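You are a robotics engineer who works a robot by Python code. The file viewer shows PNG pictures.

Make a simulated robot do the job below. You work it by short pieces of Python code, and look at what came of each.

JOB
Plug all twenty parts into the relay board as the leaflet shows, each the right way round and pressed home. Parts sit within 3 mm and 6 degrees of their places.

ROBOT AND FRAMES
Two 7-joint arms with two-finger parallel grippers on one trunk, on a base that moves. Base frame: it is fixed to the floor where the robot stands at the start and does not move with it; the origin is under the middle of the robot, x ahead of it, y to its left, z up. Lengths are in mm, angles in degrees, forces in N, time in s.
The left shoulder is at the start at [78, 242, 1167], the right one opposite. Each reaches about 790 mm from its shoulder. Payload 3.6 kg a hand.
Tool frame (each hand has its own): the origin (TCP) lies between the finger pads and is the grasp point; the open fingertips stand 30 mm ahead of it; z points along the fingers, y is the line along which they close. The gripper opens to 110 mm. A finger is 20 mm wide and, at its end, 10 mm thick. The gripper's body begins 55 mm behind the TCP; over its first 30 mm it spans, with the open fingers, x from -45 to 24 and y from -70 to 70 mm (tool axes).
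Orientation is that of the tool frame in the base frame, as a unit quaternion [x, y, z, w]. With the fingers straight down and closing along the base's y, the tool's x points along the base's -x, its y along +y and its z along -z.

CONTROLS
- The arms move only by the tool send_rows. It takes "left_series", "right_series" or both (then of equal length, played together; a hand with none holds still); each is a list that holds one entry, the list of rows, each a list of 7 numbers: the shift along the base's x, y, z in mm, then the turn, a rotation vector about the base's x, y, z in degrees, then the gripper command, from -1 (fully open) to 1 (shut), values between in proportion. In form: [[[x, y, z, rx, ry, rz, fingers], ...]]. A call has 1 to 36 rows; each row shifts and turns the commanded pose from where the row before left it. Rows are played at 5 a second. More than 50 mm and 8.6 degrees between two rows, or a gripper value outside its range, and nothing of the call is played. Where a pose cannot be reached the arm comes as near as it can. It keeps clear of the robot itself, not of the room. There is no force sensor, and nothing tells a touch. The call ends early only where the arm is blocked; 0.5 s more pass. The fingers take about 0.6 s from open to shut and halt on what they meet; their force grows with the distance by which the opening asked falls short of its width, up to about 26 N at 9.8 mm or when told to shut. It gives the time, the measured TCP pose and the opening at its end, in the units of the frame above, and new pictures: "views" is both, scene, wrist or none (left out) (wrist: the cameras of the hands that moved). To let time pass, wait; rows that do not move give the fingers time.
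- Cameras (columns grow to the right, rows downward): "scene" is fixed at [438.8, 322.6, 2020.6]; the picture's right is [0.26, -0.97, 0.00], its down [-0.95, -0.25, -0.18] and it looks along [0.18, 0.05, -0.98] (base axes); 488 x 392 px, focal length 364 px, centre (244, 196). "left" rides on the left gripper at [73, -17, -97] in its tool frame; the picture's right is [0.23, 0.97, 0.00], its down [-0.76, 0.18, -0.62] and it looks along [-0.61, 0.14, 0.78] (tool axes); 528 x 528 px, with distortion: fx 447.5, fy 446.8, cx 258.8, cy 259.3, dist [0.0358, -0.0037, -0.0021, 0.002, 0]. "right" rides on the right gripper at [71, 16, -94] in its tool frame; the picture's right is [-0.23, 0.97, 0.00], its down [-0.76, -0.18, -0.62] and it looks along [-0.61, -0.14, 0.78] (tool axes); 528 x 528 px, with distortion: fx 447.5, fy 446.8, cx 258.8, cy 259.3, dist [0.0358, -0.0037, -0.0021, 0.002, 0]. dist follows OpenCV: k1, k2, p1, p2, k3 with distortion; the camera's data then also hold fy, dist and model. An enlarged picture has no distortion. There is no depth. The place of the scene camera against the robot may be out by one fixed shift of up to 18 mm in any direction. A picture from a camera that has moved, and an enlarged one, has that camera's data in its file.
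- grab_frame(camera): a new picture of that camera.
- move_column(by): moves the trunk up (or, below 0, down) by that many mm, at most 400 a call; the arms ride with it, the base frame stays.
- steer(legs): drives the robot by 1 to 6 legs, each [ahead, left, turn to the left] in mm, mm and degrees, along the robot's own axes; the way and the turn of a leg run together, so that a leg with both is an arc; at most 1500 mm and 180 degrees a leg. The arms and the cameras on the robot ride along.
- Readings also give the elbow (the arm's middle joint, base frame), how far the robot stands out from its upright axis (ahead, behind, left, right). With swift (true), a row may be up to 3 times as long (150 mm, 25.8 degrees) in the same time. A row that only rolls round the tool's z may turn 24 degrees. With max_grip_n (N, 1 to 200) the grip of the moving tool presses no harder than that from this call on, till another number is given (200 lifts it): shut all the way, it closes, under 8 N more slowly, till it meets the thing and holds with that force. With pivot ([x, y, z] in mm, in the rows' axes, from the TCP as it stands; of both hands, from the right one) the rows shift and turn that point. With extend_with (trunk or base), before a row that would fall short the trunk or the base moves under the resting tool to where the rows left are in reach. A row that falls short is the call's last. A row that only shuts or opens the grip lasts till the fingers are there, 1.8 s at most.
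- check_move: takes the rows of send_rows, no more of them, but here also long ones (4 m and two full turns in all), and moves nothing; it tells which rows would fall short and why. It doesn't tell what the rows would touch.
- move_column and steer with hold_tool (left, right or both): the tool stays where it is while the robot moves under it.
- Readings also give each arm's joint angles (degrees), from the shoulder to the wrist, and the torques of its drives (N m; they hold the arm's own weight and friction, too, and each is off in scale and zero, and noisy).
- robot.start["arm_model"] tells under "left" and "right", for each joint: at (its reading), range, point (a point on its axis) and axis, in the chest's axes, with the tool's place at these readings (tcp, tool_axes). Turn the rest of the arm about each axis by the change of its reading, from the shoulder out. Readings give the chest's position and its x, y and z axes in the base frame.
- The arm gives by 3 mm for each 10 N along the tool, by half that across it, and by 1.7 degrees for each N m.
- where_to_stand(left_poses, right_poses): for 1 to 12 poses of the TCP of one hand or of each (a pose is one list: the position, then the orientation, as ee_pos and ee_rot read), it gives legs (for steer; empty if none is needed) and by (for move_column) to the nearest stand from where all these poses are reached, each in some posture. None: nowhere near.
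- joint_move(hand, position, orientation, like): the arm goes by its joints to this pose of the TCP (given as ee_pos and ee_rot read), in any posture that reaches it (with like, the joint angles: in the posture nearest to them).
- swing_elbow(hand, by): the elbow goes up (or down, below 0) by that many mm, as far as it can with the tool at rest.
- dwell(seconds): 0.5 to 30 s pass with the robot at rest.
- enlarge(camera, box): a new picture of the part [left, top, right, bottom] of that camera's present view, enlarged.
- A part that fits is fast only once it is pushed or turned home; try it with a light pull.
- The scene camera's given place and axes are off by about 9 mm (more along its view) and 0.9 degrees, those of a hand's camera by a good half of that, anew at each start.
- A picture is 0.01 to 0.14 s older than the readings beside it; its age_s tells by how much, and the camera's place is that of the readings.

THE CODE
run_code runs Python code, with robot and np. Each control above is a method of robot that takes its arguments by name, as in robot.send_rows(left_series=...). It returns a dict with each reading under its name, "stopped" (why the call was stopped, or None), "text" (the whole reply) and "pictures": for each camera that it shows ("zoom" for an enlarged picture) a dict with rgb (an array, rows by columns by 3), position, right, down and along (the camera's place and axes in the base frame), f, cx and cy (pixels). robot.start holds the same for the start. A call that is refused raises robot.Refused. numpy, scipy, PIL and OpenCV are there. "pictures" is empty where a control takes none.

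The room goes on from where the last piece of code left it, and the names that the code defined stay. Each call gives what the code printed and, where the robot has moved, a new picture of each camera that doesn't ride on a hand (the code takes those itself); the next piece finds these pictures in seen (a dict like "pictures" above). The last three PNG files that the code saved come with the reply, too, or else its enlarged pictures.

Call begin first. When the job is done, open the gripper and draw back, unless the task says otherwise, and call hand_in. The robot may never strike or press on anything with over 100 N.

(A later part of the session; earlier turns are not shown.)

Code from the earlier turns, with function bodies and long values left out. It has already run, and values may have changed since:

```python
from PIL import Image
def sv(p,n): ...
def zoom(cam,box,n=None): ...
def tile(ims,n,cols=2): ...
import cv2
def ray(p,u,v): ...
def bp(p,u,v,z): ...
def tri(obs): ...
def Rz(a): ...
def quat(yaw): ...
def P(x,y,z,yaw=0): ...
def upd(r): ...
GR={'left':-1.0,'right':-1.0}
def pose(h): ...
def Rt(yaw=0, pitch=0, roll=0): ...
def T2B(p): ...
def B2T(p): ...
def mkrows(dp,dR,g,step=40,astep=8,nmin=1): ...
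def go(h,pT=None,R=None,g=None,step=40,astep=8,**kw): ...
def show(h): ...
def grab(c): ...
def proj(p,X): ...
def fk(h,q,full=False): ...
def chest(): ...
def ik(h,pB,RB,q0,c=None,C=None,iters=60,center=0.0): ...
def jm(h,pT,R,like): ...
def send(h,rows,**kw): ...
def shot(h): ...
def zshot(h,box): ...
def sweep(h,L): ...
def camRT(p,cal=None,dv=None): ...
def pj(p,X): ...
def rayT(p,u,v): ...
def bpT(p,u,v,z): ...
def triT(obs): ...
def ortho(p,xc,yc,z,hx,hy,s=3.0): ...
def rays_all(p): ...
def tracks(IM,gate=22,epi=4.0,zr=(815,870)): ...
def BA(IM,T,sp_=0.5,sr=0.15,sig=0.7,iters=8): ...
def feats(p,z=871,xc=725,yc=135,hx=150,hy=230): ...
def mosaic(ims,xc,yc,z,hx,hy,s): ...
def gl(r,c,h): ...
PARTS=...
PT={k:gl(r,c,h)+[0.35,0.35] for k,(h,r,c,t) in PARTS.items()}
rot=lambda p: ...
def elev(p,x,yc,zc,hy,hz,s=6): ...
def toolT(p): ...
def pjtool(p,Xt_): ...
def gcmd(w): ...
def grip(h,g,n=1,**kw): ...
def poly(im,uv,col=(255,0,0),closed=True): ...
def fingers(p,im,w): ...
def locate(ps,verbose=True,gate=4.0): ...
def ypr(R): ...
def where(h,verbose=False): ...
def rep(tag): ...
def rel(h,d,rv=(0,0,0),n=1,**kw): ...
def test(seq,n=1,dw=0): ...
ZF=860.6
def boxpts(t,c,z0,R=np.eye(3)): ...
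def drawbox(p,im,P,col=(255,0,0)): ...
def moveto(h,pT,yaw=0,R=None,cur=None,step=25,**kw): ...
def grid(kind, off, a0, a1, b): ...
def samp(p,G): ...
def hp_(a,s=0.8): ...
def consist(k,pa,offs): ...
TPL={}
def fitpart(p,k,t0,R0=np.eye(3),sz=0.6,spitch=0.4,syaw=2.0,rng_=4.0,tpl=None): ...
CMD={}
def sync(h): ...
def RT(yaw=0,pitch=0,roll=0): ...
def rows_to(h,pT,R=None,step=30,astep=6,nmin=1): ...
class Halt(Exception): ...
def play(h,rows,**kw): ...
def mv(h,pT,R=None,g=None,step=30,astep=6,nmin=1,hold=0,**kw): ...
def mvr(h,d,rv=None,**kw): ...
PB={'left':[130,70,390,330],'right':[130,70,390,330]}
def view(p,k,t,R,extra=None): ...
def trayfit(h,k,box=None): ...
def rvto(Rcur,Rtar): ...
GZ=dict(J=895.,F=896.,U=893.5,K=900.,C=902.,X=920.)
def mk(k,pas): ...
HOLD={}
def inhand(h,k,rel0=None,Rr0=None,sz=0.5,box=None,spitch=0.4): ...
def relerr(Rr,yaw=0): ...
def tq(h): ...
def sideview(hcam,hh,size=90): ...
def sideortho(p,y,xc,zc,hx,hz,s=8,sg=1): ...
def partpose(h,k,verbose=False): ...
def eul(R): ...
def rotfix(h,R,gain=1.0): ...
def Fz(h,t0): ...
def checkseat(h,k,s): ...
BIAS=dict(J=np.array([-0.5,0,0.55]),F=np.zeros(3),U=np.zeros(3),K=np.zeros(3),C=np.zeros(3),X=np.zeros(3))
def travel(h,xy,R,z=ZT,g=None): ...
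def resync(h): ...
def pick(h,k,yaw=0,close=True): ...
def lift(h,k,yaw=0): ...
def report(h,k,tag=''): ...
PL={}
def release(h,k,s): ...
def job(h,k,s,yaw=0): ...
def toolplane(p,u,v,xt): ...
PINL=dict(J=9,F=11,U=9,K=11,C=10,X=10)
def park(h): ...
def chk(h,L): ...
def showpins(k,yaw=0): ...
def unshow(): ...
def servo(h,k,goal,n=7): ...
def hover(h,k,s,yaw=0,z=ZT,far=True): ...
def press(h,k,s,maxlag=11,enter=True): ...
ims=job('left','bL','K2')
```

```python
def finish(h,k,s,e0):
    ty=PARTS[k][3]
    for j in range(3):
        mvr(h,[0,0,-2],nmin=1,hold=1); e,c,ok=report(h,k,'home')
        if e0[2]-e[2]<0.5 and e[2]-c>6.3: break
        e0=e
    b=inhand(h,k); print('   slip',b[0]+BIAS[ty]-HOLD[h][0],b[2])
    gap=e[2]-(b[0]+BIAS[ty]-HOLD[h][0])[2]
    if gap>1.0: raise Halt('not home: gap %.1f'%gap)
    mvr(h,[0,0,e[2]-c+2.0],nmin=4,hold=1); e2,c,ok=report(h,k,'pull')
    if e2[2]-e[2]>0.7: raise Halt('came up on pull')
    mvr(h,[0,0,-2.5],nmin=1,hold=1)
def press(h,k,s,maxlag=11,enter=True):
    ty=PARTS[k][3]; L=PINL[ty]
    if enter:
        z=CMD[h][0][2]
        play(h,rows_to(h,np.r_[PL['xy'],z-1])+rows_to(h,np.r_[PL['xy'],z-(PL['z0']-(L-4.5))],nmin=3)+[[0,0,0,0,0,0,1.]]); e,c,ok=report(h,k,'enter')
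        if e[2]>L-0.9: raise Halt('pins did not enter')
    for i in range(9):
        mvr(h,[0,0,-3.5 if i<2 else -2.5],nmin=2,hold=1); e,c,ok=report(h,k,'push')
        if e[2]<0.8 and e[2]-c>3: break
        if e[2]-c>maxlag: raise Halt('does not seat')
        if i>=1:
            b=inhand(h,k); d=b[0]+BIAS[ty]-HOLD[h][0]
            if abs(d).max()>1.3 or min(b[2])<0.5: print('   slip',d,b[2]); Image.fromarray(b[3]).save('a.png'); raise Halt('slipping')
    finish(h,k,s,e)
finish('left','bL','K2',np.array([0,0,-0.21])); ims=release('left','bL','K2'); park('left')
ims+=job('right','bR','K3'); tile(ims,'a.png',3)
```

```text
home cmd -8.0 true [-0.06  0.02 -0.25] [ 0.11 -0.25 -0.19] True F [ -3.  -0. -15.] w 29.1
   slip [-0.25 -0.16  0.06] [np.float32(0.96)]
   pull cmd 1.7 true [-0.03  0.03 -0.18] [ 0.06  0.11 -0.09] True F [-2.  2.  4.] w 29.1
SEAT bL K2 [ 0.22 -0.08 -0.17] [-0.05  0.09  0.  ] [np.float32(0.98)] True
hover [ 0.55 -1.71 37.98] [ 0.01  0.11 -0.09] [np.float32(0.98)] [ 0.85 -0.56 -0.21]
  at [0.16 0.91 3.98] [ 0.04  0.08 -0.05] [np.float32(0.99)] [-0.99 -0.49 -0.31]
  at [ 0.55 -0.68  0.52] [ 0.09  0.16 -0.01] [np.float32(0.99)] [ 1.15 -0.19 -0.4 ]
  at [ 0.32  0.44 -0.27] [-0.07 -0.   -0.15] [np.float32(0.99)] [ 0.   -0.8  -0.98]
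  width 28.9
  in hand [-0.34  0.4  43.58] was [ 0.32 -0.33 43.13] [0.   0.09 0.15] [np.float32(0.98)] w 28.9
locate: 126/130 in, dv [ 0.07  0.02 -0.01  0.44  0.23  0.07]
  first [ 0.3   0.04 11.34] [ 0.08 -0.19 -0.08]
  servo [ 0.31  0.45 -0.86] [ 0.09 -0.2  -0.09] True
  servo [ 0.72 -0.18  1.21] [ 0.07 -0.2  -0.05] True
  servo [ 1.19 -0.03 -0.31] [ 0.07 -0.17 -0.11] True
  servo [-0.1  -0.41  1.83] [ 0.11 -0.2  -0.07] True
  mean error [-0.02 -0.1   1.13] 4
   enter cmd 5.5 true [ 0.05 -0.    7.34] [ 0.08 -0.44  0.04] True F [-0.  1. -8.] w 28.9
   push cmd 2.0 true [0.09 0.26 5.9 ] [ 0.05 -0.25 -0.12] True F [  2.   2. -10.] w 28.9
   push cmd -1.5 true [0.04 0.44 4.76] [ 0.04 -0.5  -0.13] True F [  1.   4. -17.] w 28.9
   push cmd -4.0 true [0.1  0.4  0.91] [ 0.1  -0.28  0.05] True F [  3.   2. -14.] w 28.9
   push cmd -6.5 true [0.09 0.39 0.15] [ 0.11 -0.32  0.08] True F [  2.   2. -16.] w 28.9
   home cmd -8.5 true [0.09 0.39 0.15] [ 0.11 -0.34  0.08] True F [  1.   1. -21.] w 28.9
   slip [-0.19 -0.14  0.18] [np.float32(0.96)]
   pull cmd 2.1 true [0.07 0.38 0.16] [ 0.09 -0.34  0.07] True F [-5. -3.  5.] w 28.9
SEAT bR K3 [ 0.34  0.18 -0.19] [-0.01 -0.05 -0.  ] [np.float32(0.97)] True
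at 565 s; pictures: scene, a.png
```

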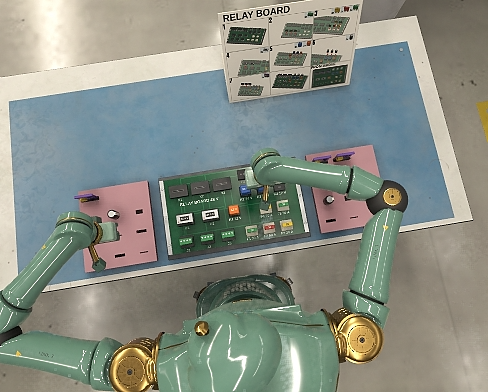

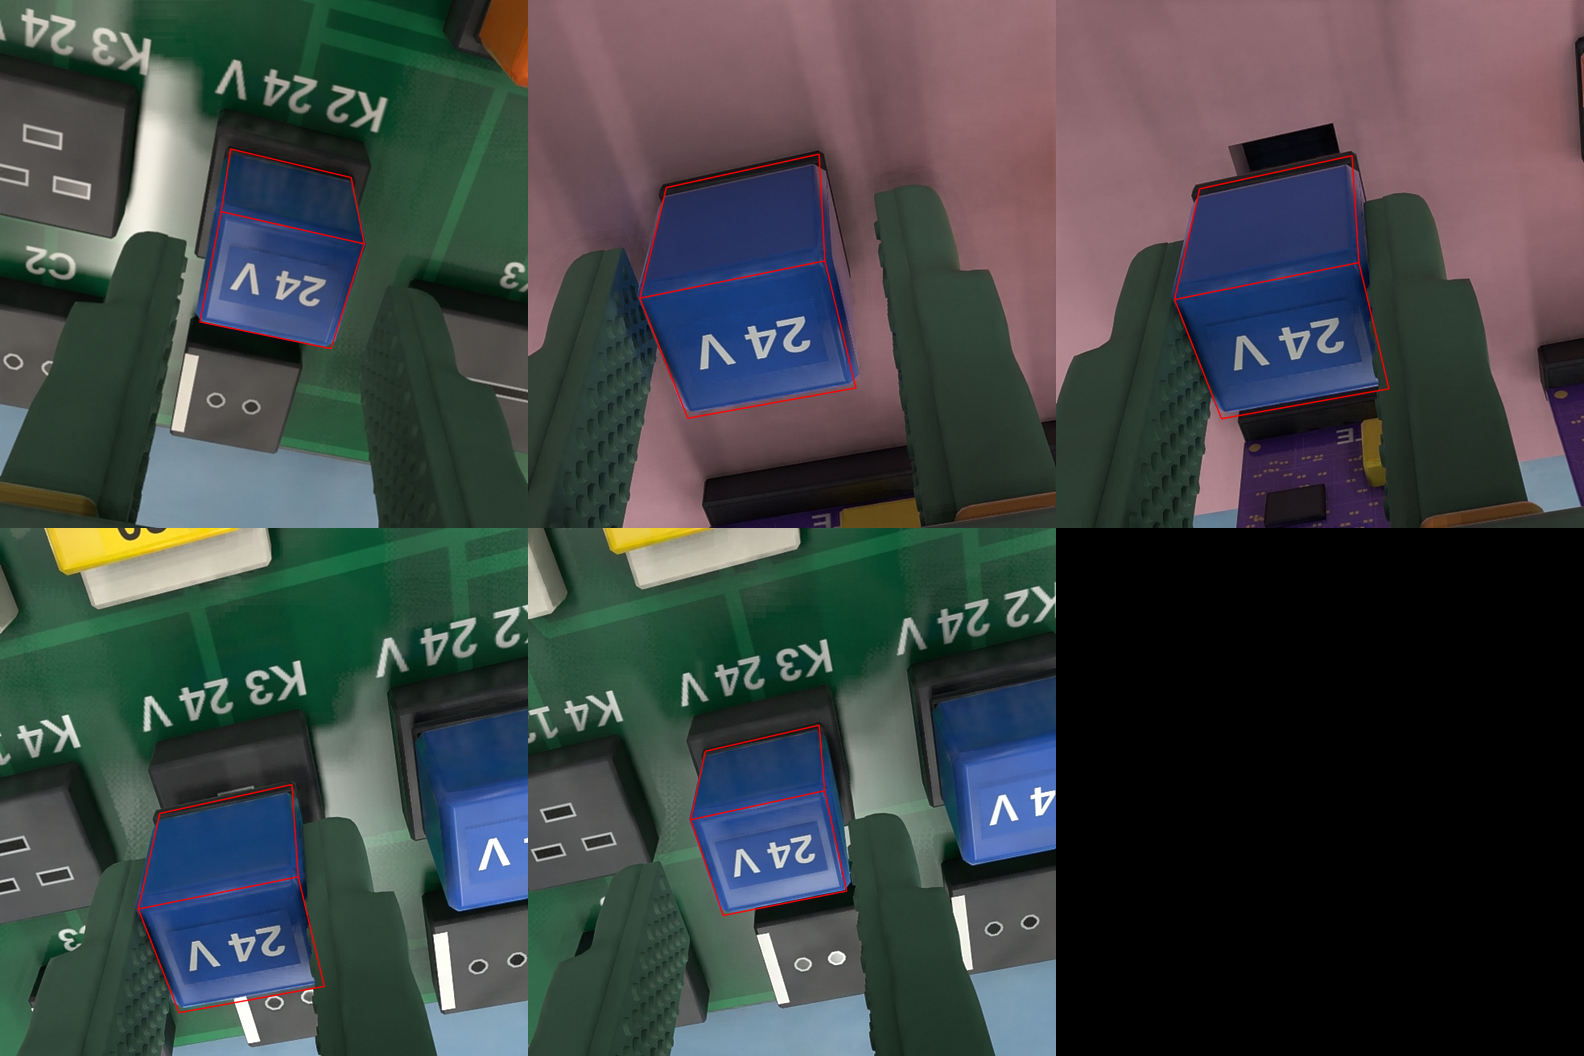

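```python
ims=job('right','oR','K4'); tile(ims,'a.png',2); park('right')
```

```text
hover [ 1.95  0.68 37.22] [-0.02  0.1  -0.21] [np.float32(0.98)] [-0.86 -0.43 -0.41]
  at [-1.18  0.04  5.31] [-0.07 -0.18  0.04] [np.float32(0.97)] [-0.5  -0.49 -0.94]
  at [ 0.2  -0.48 -0.03] [-0.03 -0.19  0.14] [np.float32(0.98)] [ 0.   -0.39 -0.7 ]
  width 28.8
  in hand [-0.22  0.34 43.44] was [ 0.34  0.38 43.37] [-0.05  0.19 -0.14] [np.float32(0.97)] w 28.8
locate: 86/92 in, dv [ 0.06  0.05 -0.07 -0.02  0.3   1.14]
  first [ 0.8   1.3  10.51] [-0.   -0.13  0.14]
  servo [-0.3  -0.84 -0.27] [-0.02 -0.08  0.11] True
  servo [-0.09 -0.72  0.22] [-0.04 -0.04  0.09] True
  servo [ 0.54 -0.63 -0.24] [-0.05 -0.08  0.03] True
  servo [ 0.82 -0.52  1.08] [-0.04 -0.06  0.11] True
  servo [ 0.37 -0.23  0.52] [-0.02 -0.11  0.09] True
  mean error [ 0.07 -0.05  0.1 ] 5
   enter cmd 5.5 true [0.02 0.51 7.76] [ 0.   -0.2  -0.31] True F [ 1.  1. -5.] w 28.8
   push cmd 2.0 true [0.01 0.39 6.04] [-0.01 -0.26 -0.42] True F [-1.  0. -7.] w 28.8
   push cmd -1.5 true [0.04 0.39 4.44] [-0.01 -0.12 -0.39] True F [  1.   2. -13.] w 28.8
   push cmd -4.0 true [-0.01  0.43  3.9 ] [-0.02 -0.34 -0.66] True F [  0.   3. -15.] w 28.8
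   push cmd -6.5 true [0.04 0.36 0.01] [-0.   -0.12 -0.56] True F [ -1.   3. -13.] w 28.8
   home cmd -8.5 true [0.04 0.37 0.02] [ 0.01 -0.08 -0.47] True F [  1.   4. -15.] w 28.8
   slip [-0.12  0.06 -0.01] [np.float32(0.96)]
   pull cmd 2.0 true [0.03 0.37 0.08] [-0.03  0.11 -0.52] True F [4. 3. 4.] w 28.8
SEAT oR K4 [0.17 0.71 0.26] [ 0.27 -0.03  0.  ] [np.float32(0.98)] True
at 590 s; pictures: scene, a.png
```

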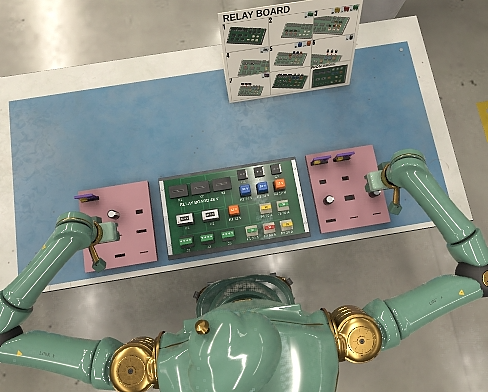

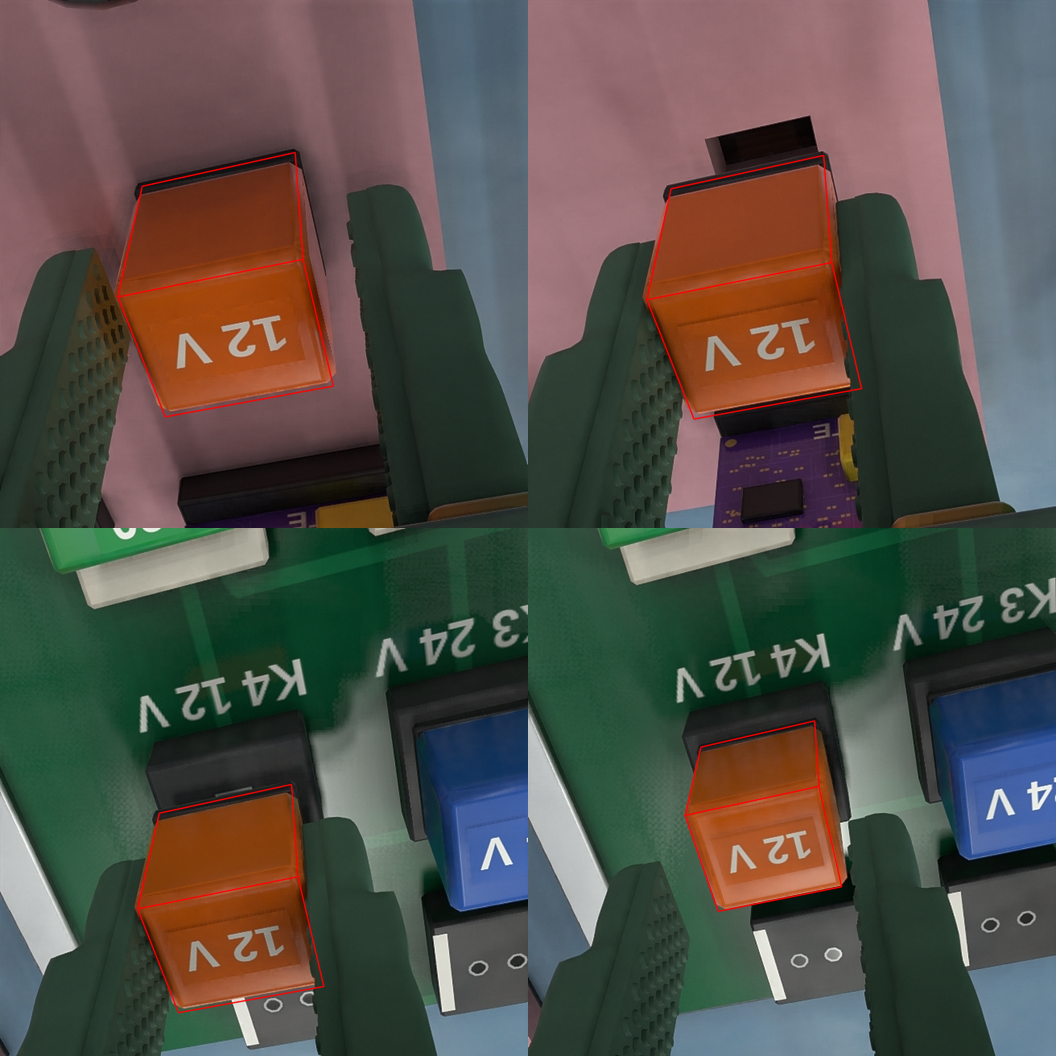

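```python
GZ['C']=907.
ims=pick('left','cL')
ims.append(showpins('cL',0)); ims.append(showpins('cL',-60)); tile(ims,'a.png',2)
```

```text
hover [ 1.27  1.73 38.27] [-0.19  0.01 -0.44] [np.float32(0.92)] [-0.43 -1.6   0.19]
  at [ 0.27 -0.25  4.56] [-0.47  0.06 -0.46] [np.float32(0.86)] [ 0.74 -0.9   0.05]
  at [-0.58 -0.32  0.78] [-0.4  -0.05 -0.41] [np.float32(0.85)] [ 0.53  0.87 -0.45]
  width 25.4
  in hand [-0.72  0.49 47.61] was [-0.53  0.66 47.17] [0.98 0.14 0.41] [np.float32(0.8)] w 25.4
at 609 s; pictures: scene, a.png
```

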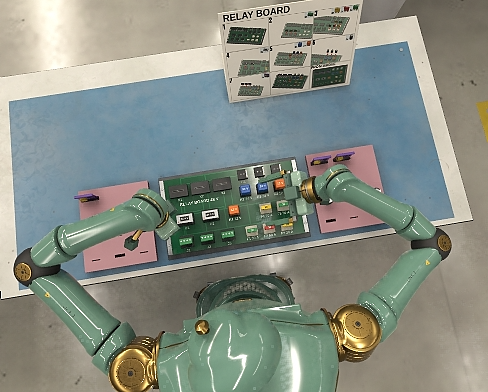

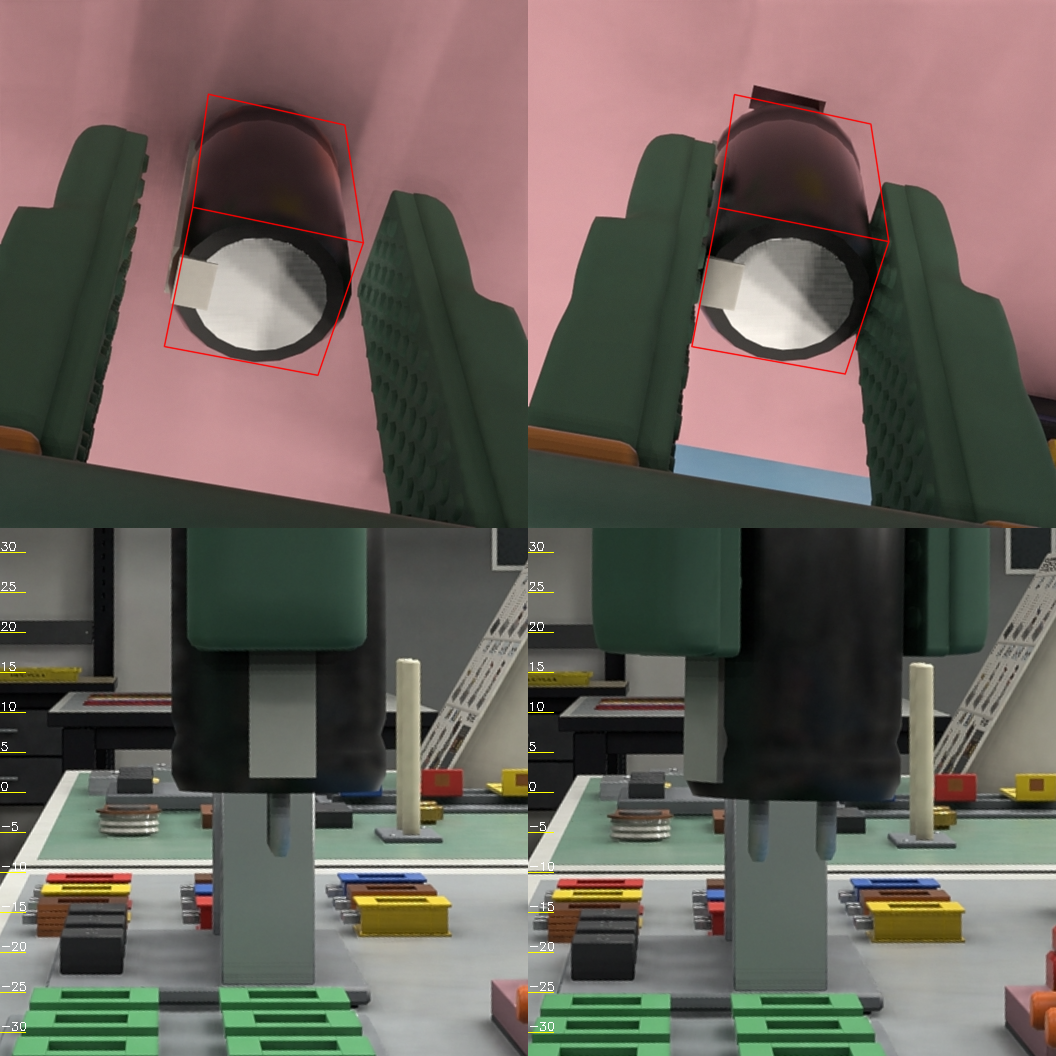

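```python
PINL['C']=8; unshow()
HOLD['left']=(HOLD['left'][0]-[0,0.15,0.2],RT(0).as_matrix().T@Rz(0.5))
ims=hover('left','cL','C1'); press('left','cL','C1'); ims+=release('left','cL','C1'); tile(ims,'a.png',2); park('left')
```

```text
locate: 21/22 in, dv [-0.04 -0.02  0.02  0.09 -0.67  0.67]
  first [ 2.75 -0.16  8.56] [-0.4   0.1  -0.68]
  servo [0.28 0.27 0.64] [ 0.16  0.03 -0.03] True
  servo [-0.02  0.44 -0.16] [ 0.16  0.01 -0.18] True
  servo [0.35 0.26 0.18] [ 0.11  0.03 -0.14] True
  mean error [0.12 0.09 0.66] 3
   enter cmd 3.5 true [-0.    0.2   6.57] [ 0.07  0.06 -0.21] True F [-1.  2. -3.] w 25.8
   push cmd 0.0 true [0.02 0.43 4.58] [ 0.15  0.06 -0.09] True F [ 1. -1. -8.] w 25.8
   push cmd -3.5 true [0.05 0.39 0.84] [ 0.08  0.08 -0.06] True F [  4.  -4. -10.] w 25.8
   push cmd -6.0 true [ 0.03  0.4  -0.15] [ 0.16 -0.07  0.08] True F [  2.  -3. -11.] w 25.8
   home cmd -8.0 true [ 0.    0.33 -0.11] [ 0.13 -0.12  0.09] True F [  3.  -3. -14.] w 25.8
   slip [-0.39 -0.15  0.32] [np.float32(0.86)]
   pull cmd 1.9 true [ 0.01  0.33 -0.12] [ 0.14  0.03 -0.03] True F [ 1. -1.  3.] w 25.8
SEAT cL C1 [ 0.01  0.34 -0.08] [ 0.59  0.09 -0.  ] [np.float32(0.9)] True
at 631 s; pictures: scene, a.png
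```

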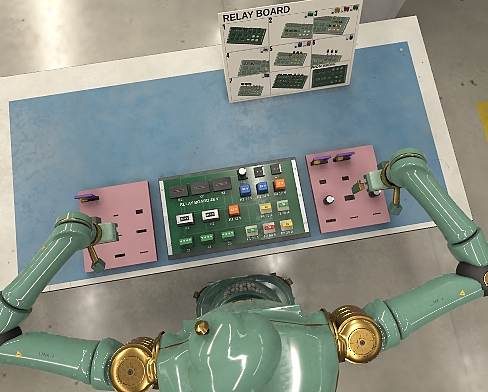

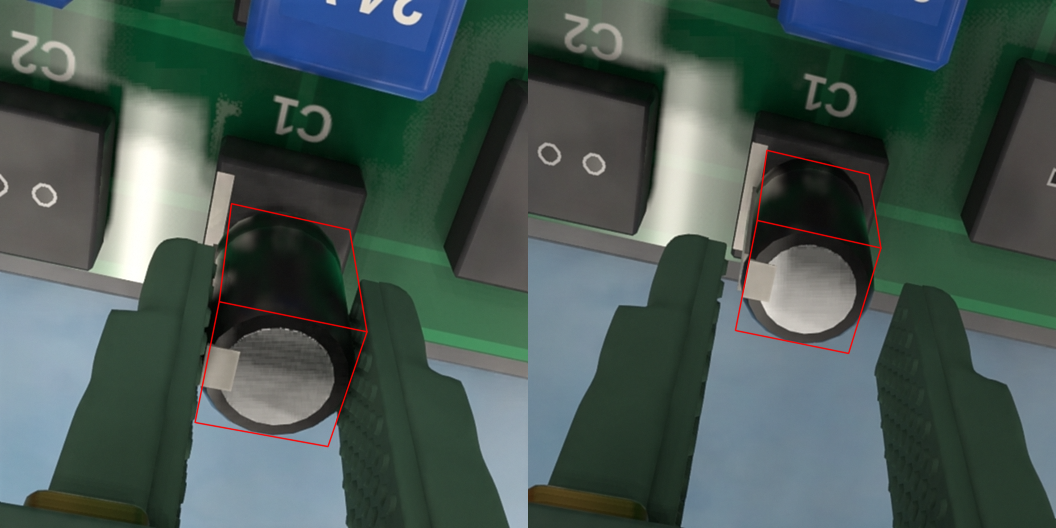

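```python
ims=job('right','cB','C3'); tile(ims,'a.png',2)
```

```text
hover [-0.02 -0.39 39.4 ] [ 0.18 -0.45  0.03] [np.float32(0.95)] [ 0.02 -0.82 -0.83]
  at [-0.22  0.55  5.47] [-0.74  0.43 -0.33] [np.float32(0.89)] [-0.1  -0.7  -0.18]
  at [0.84 0.56 0.11] [-0.83 -0.06 -0.1 ] [np.float32(0.81)] [ 0.48 -0.19 -1.14]
  width 25.3
  in hand [-0.74 -0.05 47.01] was [ 0.88 -0.49 46.51] [-0.88 -0.74  0.09] [np.float32(0.83)] w 25.3
locate: 23/27 in, dv [ 0.09  0.06 -0.05  0.01  0.55 -1.31]
  first [-0.37  2.04 12.61] [-0.04 -0.17 -0.15]
  servo [ 1.11  0.49 -2.34] [-0.16 -0.18 -0.13] True
  servo [-0.3  -0.   -0.33] [-0.09 -0.24 -0.09] True
  servo [0.09 0.18 2.13] [-0.12 -0.18 -0.16] True
  mean error [0.03 0.06 1.31] 3
   enter cmd 3.5 true [ 0.43 -0.86  6.45] [-0.13 -0.28 -0.16] True F [-2. -1. -4.] w 25.3
   push cmd 0.0 true [ 0.45 -0.76  5.53] [-0.21 -0.48  0.07] True F [ -0.  -0. -11.] w 25.3
   push cmd -3.5 true [ 0.53 -0.4   0.2 ] [-0.23 -0.42  0.08] True F [ -1.   0. -10.] w 25.3
   home cmd -5.5 true [ 0.53 -0.43 -0.58] [-0.25 -0.5   0.17] True F [ -4.  -2. -10.] w 25.3
   home cmd -7.5 true [ 0.5  -0.38 -0.47] [-0.23 -0.44  0.03] True F [ -1.   0. -14.] w 25.3
   slip [-0.42 -0.05  0.16] [np.float32(0.82)]
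   pull cmd 1.5 true [ 0.51 -0.43 -0.46] [-0.26 -0.07  0.12] True F [-1. -3.  4.] w 25.3
SEAT cB C3 [-0.37 -0.31  0.58] [ 0.2  -0.63  0.  ] [np.float32(0.9)] True
at 652 s; pictures: scene, a.png
```

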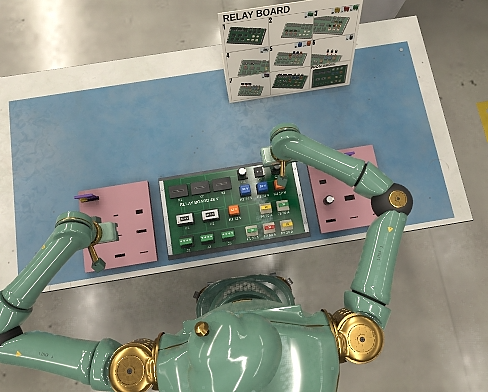

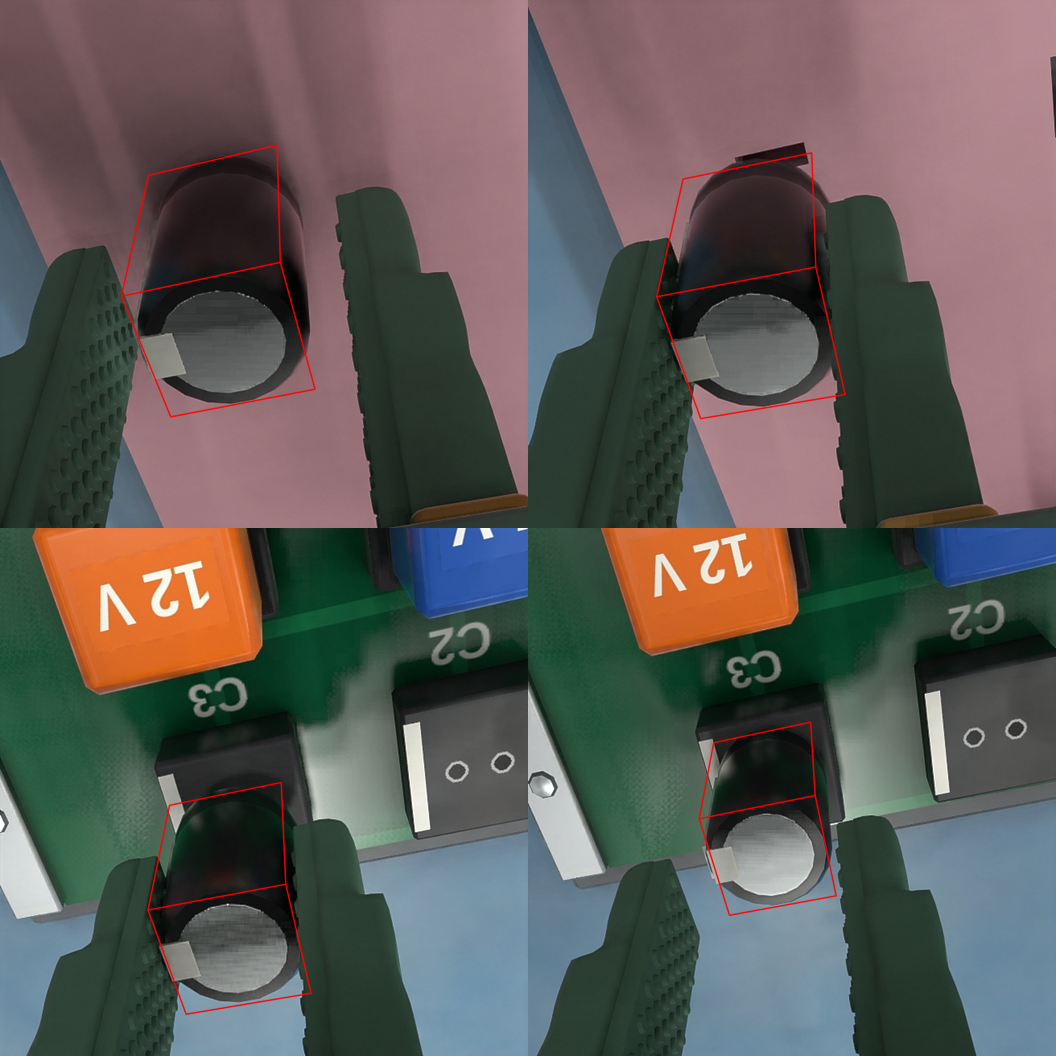

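```python
ims=job('right','cA','C2'); tile(ims,'a.png',2); park('right')
```

```text
hover [ 0.73 -1.2  39.56] [ 0.08  0.01 -0.21] [np.float32(0.91)] [ 0.91 -0.32 -0.74]
  at [ 1.11 -0.02  4.24] [-0.75  0.55  0.15] [np.float32(0.74)] [ 0.56 -0.75 -0.66]
  at [-0.71 -0.29  0.81] [-1.08  0.8   0.18] [np.float32(0.69)] [ 0.88 -0.41 -1.07]
  width 25.5
  in hand [-1.45  0.35 46.76] was [-1.37  0.17 47.19] [ 1.09 -1.2  -0.16] [np.float32(0.72)] w 25.5
locate: 18/19 in, dv [ 0.06  0.04 -0.03 -0.47  0.6   0.1 ]
  first [ 1.81  0.02 11.58] [ 0.31 -0.23 -0.22]
  servo [ 0.12 -0.1  -1.12] [-0.28 -0.18 -0.42] True
  servo [-0.32  0.3   0.5 ] [-0.25 -0.29 -0.3 ] True
  servo [ 0.19  0.38 -0.19] [-0.24 -0.22 -0.3 ] True
  mean error [ 0.06  0.13 -0.66] 3
   enter cmd 3.5 true [-0.67  0.27  7.31] [-0.18 -0.16 -0.24] True F [  3.   2. -10.] w 25.5
Traceback (most recent call last):
  File "code64", line 2, in <module>
    ims=job('right','cA','C2'); tile(ims,'a.png',2); park('right')
  File "code43", line 75, in job
    ims=pick(h,k,yaw); ims+=hover(h,k,s,yaw); press(h,k,s); ims+=release(h,k,s); return ims
                                              ~~~~~^^^^^^^
  File "code59", line 19, in press
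    if e[2]>L-0.9: raise Halt('pins did not enter')
                   ^^^^^^^^^^^^^^^^^^^^^^^^^^^^^^^^
Halt: pins did not enter
at 667 s; pictures: scene, 1194_zoom.png, 1196_zoom.png, 1198_zoom.png
```

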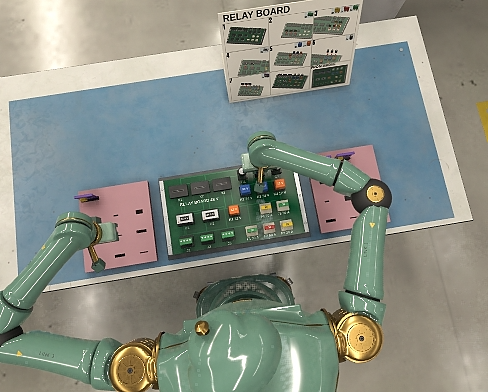

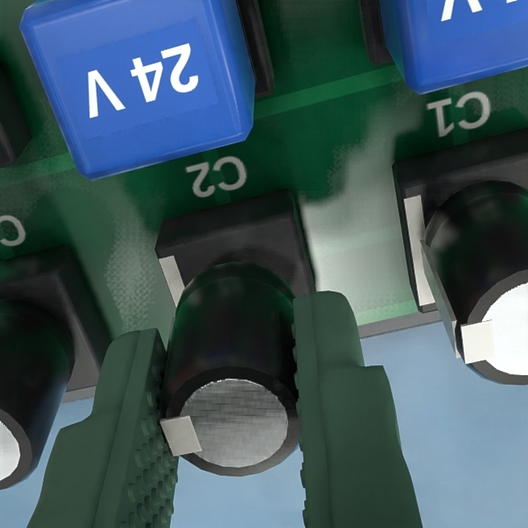

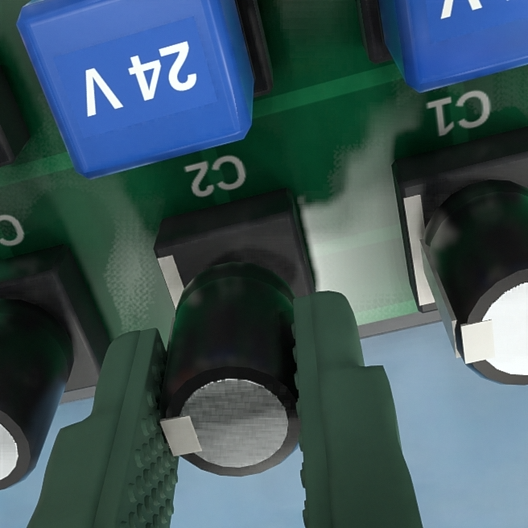

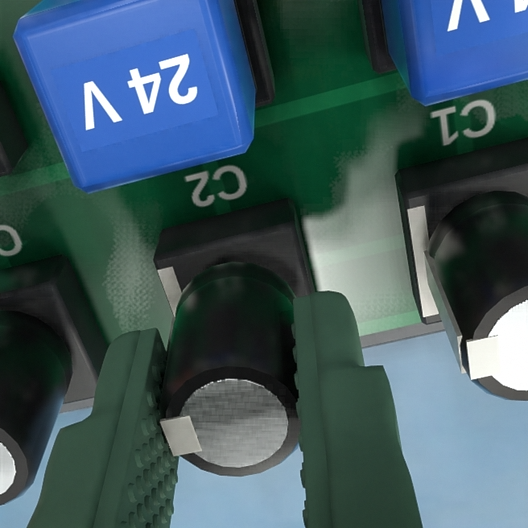

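```python
mvr('right',[0,0,9],nmin=2,hold=1)
R0_=RT(0).as_matrix().T
for kk in ('cA','cB','cL'):
    b=inhand('right',kk,HOLD['right'][0],R0_,spitch=0.03); print(kk,b[0],relerr(b[1]),b[2])
p=zshot('right',PB['right']); im=p['rgb'].copy()
def circ(p,im,rel,col):
    a=np.linspace(0,2*np.pi,60)
    for z,r_ in ((0,12),(40,12.4),(40.2,9.7)):
        poly(im,pjtool(p,np.c_[rel[0]+r_*np.cos(a),rel[1]+r_*np.sin(a),np.full(60,rel[2]-z)]),col)
circ(p,im,b[0],(255,0,0)); Image.fromarray(im).resize((1056,1056),Image.BICUBIC).save('a.png')
```

```text
cA [ 1.36  0.75 44.59] [ 1.2  -0.02  0.  ] [np.float32(0.6)]
cB [ 1.1   0.31 44.79] [-0.05 -0.02  0.  ] [np.float32(0.72)]
cL [ 0.96  0.4  45.16] [-0.42 -0.02 -0.  ] [np.float32(0.72)]
at 667 s; pictures: scene, a.png
```

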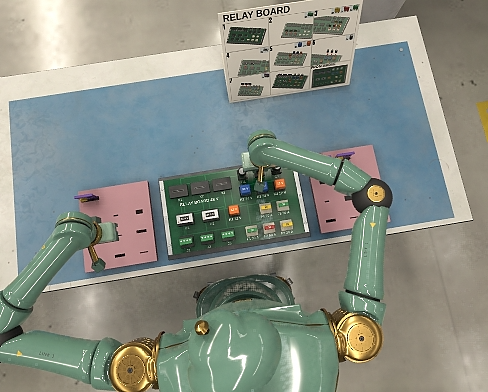

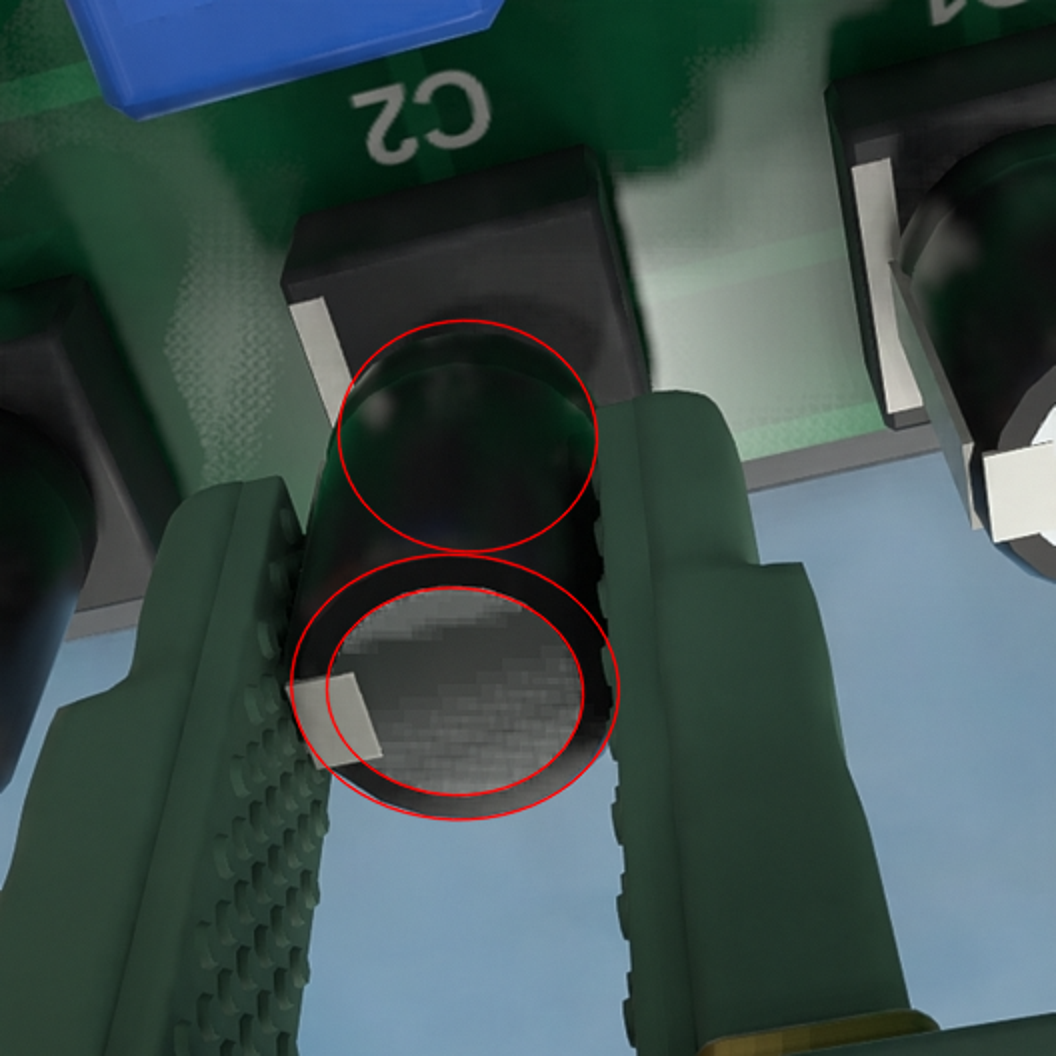

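```python
TPL['cA']=TPL['cB']
HOLD['right']=(np.array([0.0,0.35,46.3]),R0_)
_inhand=inhand
def inhand(h,k,rel0=None,Rr0=None,sz=0.5,box=None,spitch=0.4):
    if PARTS[k][3]=='C': sz,spitch=0.05,0.03
    return _inhand(h,k,rel0,Rr0,sz,box,spitch)
b=inhand('right','cA'); print(b[0],b[2])
ims=hover('right','cA','C2',far=False); press('right','cA','C2'); ims+=release('right','cA','C2'); tile(ims,'a.png',2); park('right')
```

```text
[ 0.06  0.01 46.22] [np.float32(0.69)]
locate: 20/20 in, dv [ 0.02  0.04 -0.03 -0.87  0.38  0.79]
  first [-1.24 -0.1   2.34] [-1.31 -0.09 -0.18]
  servo [-0.78 -0.    0.47] [-0.81 -0.02 -0.26] True
  servo [-0.06  0.28 -1.23] [-0.19  0.11  0.27] True
  servo [ 0.21 -0.53  0.24] [-0.29 -0.1   0.27] True
  servo [-0.39 -0.23 -0.28] [-0.27 -0.11  0.25] True
  mean error [-0.13 -0.08 -0.69] 3
   enter cmd 3.5 true [-0.43 -0.21  5.99] [-0.34 -0.01  0.32] True F [ 2.  0. -5.] w 25.5
   push cmd 0.0 true [-0.45  0.09  4.01] [-0.38 -0.13  0.35] True F [ 2.  0. -8.] w 25.5
   push cmd -3.5 true [-0.42  0.29  0.76] [-0.23  0.2   0.35] True F [ 4.  2. -8.] w 25.5
   home cmd -5.5 true [-0.42  0.23 -0.32] [-0.14  0.13  0.43] True F [ 2. -0. -9.] w 25.5
   home cmd -7.5 true [-0.42  0.24 -0.32] [-0.11  0.03  0.38] True F [  3.   0. -13.] w 25.5
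   slip [-0.5  -0.31 -0.02] [np.float32(0.81)]
   pull cmd 1.7 true [-0.44  0.22 -0.32] [-0.11  0.22  0.4 ] True F [ 2. -3.  4.] w 25.5
SEAT cA C2 [ 0.16 -0.24 -0.04] [ 0.39 -0.3   0.  ] [np.float32(0.88)] True
at 680 s; pictures: scene, a.png
```

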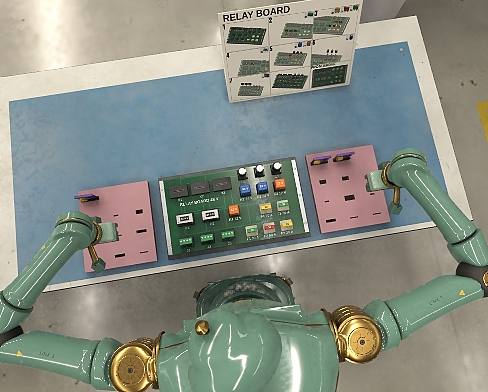

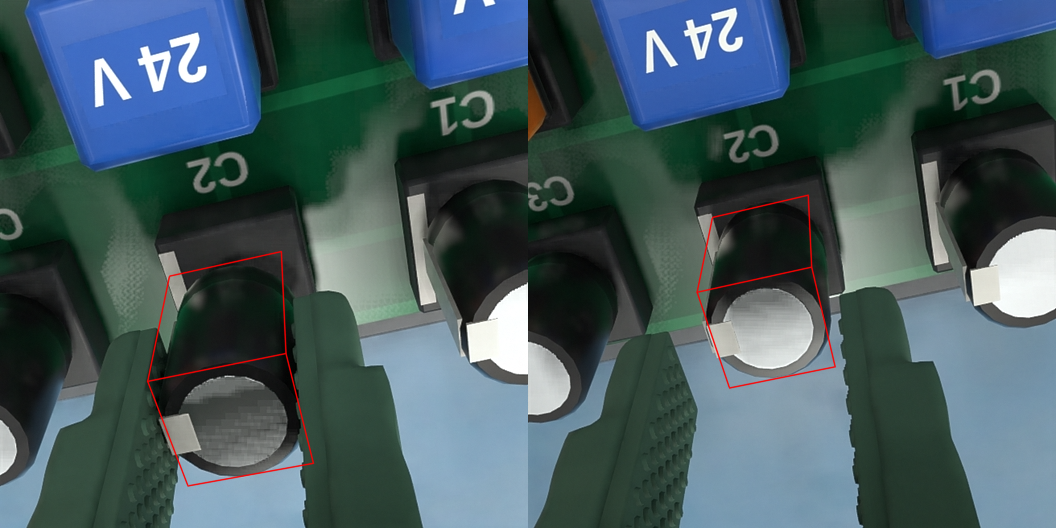

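```python
XV=[]
cx_,cy_=PT['xL']
GR['left']=-1.0
def aimshot(h,X,size=130):
    a=shot(h); c=pj(a,X)[0]; c=np.clip(c,size/2,528-size/2)
    return zshot(h,[c[0]-size/2,c[1]-size/2,c[0]+size/2,c[1]+size/2])
for pos,R in [([cx_-60,cy_,985],RT(0)),([cx_-120,cy_+10,965],RT(0,-30)),([cx_+16,cy_+30,990],RT(-90)),([cx_+16,cy_+90,975],RT(-90,0,-35))]:
    mv('left',pos,R,hold=2); show('left'); XV.append(aimshot('left',[cx_,cy_,888],190))
tile([p['rgb'][::-1,::-1] for p in XV],'a.png',2)
```

```text
left T [749.35 557.24 986.8 ] ypr [ 0.09  0.01 -0.58] w 109.9 q [95.5, 73.2, -82.3, 97.4, 127.7, -114.6, 63.7] elb [ 478.27  656.72 1157.2 ] t 681.8
left T [689.54 566.68 967.  ] ypr [ -0.43 -29.89  -0.63] w 109.9 q [85.7, 100.8, -84.1, 128.0, 88.9, -66.2, 52.8] elb [ 329.77  682.58 1172.2 ] t 683.4
left T [824.24 589.5  992.8 ] ypr [-90.1    0.67  -0.02] w 109.9 q [95.2, 59.9, -78.7, 70.8, 126.2, -119.5, -37.5] elb [ 537.04  619.68 1155.6 ] t 687.1
!! ['left hand out of reach, approached as far as the arm can: row 6 (row 6: the arm is stretched; short by 7.0 mm and 4.0 degrees)']
Traceback (most recent call last):
  File "code67", line 9, in <module>
    mv('left',pos,R,hold=2); show('left'); XV.append(aimshot('left',[cx_,cy_,888],190))
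    ~~^^^^^^^^^^^^^^^^^^^^^
  File "code32", line 36, in mv
    return play(h,rows_to(h,pT,R,step,astep,nmin)+[[0,0,0,0,0,0,float(GR[h])]]*hold,**kw)
  File "code32", line 32, in play
    sync(h); raise Halt(r['text'])
             ^^^^^^^^^^^^^^^^^^^^^
Halt: time: 688.7
left_ee_pos: [487.8, 924.8, 980.8]
left_ee_rot: [0.524, 0.808, -0.15, 0.225]
left_width: 109.9
left_joint angles: [95.6, 44.8, -78.3, 11.3, 157.0, -133.6, -69.5]
left_joint torques: [12.87, -0.01, 1.52, 0.96, 0.26, 0.23, -0.25]
left_elbow: [313.5, 757.8, 1155.3]
left hand out of reach, approached as far as the arm can: row 6 (row 6: the arm is stretched; short by 7.0 mm and 4.0 degrees)
right_ee_pos: [750.5, -1.8, 1003.2]
right_ee_rot: [-0.209, 0.978, -0.002, 0.002]
right_width: 32.8
right_joint angles: [108.4, 79.6, -94.5, 108.7, 130.5, -114.4, 65.5]
right_joint torques: [8.97, -1.98, 7.16, -0.93, -0.16, 0.02, -0.04]
right_elbow: [548.5, -211.8, 1172.5]
left joints allow a turn about the tool's z of: [110.0, -240.0]
trunk travel left (down, up): [-281.0, 482.0]
robot x, y, heading: [189.6, 228.8, 22.7]
stands out: [616.0, 306.0, 682.0, 607.0]
chest position: [243.0, 251.5, 1166.7]
chest axes: [[0.9094, 0.3813, -0.166], [-0.3867, 0.9222, -0.0003], [0.153, 0.0645, 0.9861]]
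at 689 s; pictures: scene, 1238_zoom.png, 1241_zoom.png, 1244_zoom.png
```

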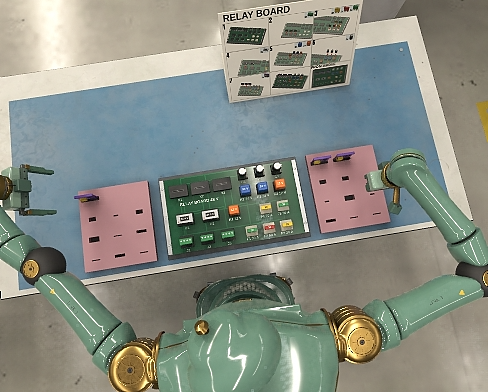

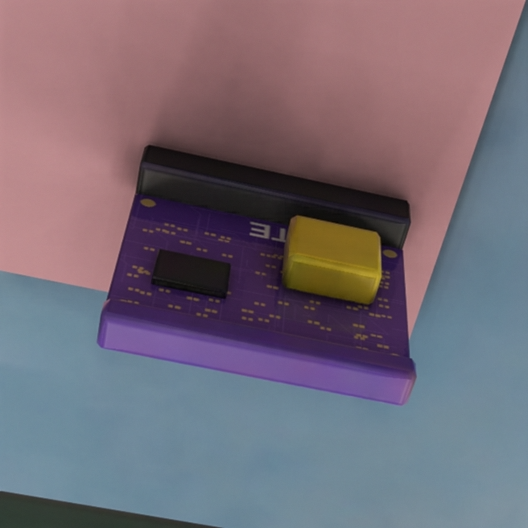

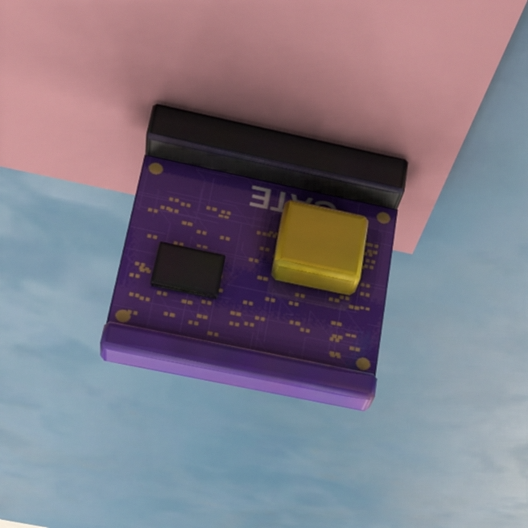

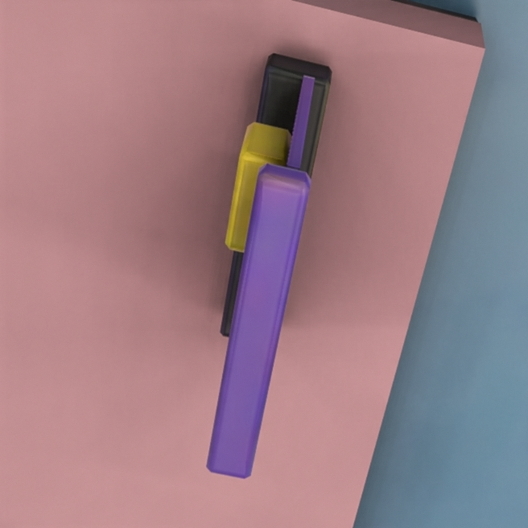

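```python
upd(robot.dwell(seconds=0.6)); sync('left'); XV.append(aimshot('left',[cx_,cy_,888],170))
mv('left',[cx_,cy_+10,1000],RT(-90),hold=2); show('left'); print(CMD['left'][0])
def plane_im(p,axis,val,c1,c2,h1,h2,s=9):
    # axis 'y': image right=+x, up=+z ; axis 'x': right=-y, up=+z; axis 'z': right=-y, up=+x
    H_,W=int(2*h2*s),int(2*h1*s); b=c2+h2-(np.arange(H_)+.5)/s; a=(-h1+(np.arange(W)+.5)/s)
    A,B=np.tile(a,H_),np.repeat(b,W); V=np.full(H_*W,val)
    G={'y':np.stack([c1+A,V,B],1),'x':np.stack([V,c1-A,B],1),'z':np.stack([B,c1-A,V],1)}[axis]
    uv=pj(p,G).reshape(H_,W,2).astype(np.float32); im=cv2.remap(p['rgb'],uv[...,0],uv[...,1],cv2.INTER_LINEAR)
    for d in range(-int(h2)//5*5,int(h2)+1,5):
        v=int((h2-d)*s); cv2.line(im,(0,v),(25,v),(255,255,0),1); cv2.putText(im,'%.1f'%(c2+d),(0,v-2),0,0.4,(255,255,255))
    for d in range(-int(h1)//5*5,int(h1)+1,5):
        u=int((h1+d)*s); cv2.line(im,(u,0),(u,20),(255,255,0),1); cv2.putText(im,str(d),(u+2,12),0,0.4,(255,255,255))
    return im
tile([plane_im(XV[3],'y',cy_+26.5,cx_,ZF+30,35,35),plane_im(XV[1],'x',cx_+0.5,cy_,ZF+30,35,35)],'a.png')
```

```text
left T [807.24 567.88 999.8 ] ypr [-89.79  -0.38   0.25] w 109.9 q [98.5, 63.4, -83.2, 80.4, 127.5, -117.0, -32.0] elb [ 524.07  632.99 1163.9 ] t 691.2
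[ 807.85  567.85 1000.  ]
at 691 s; pictures: scene, a.png
```

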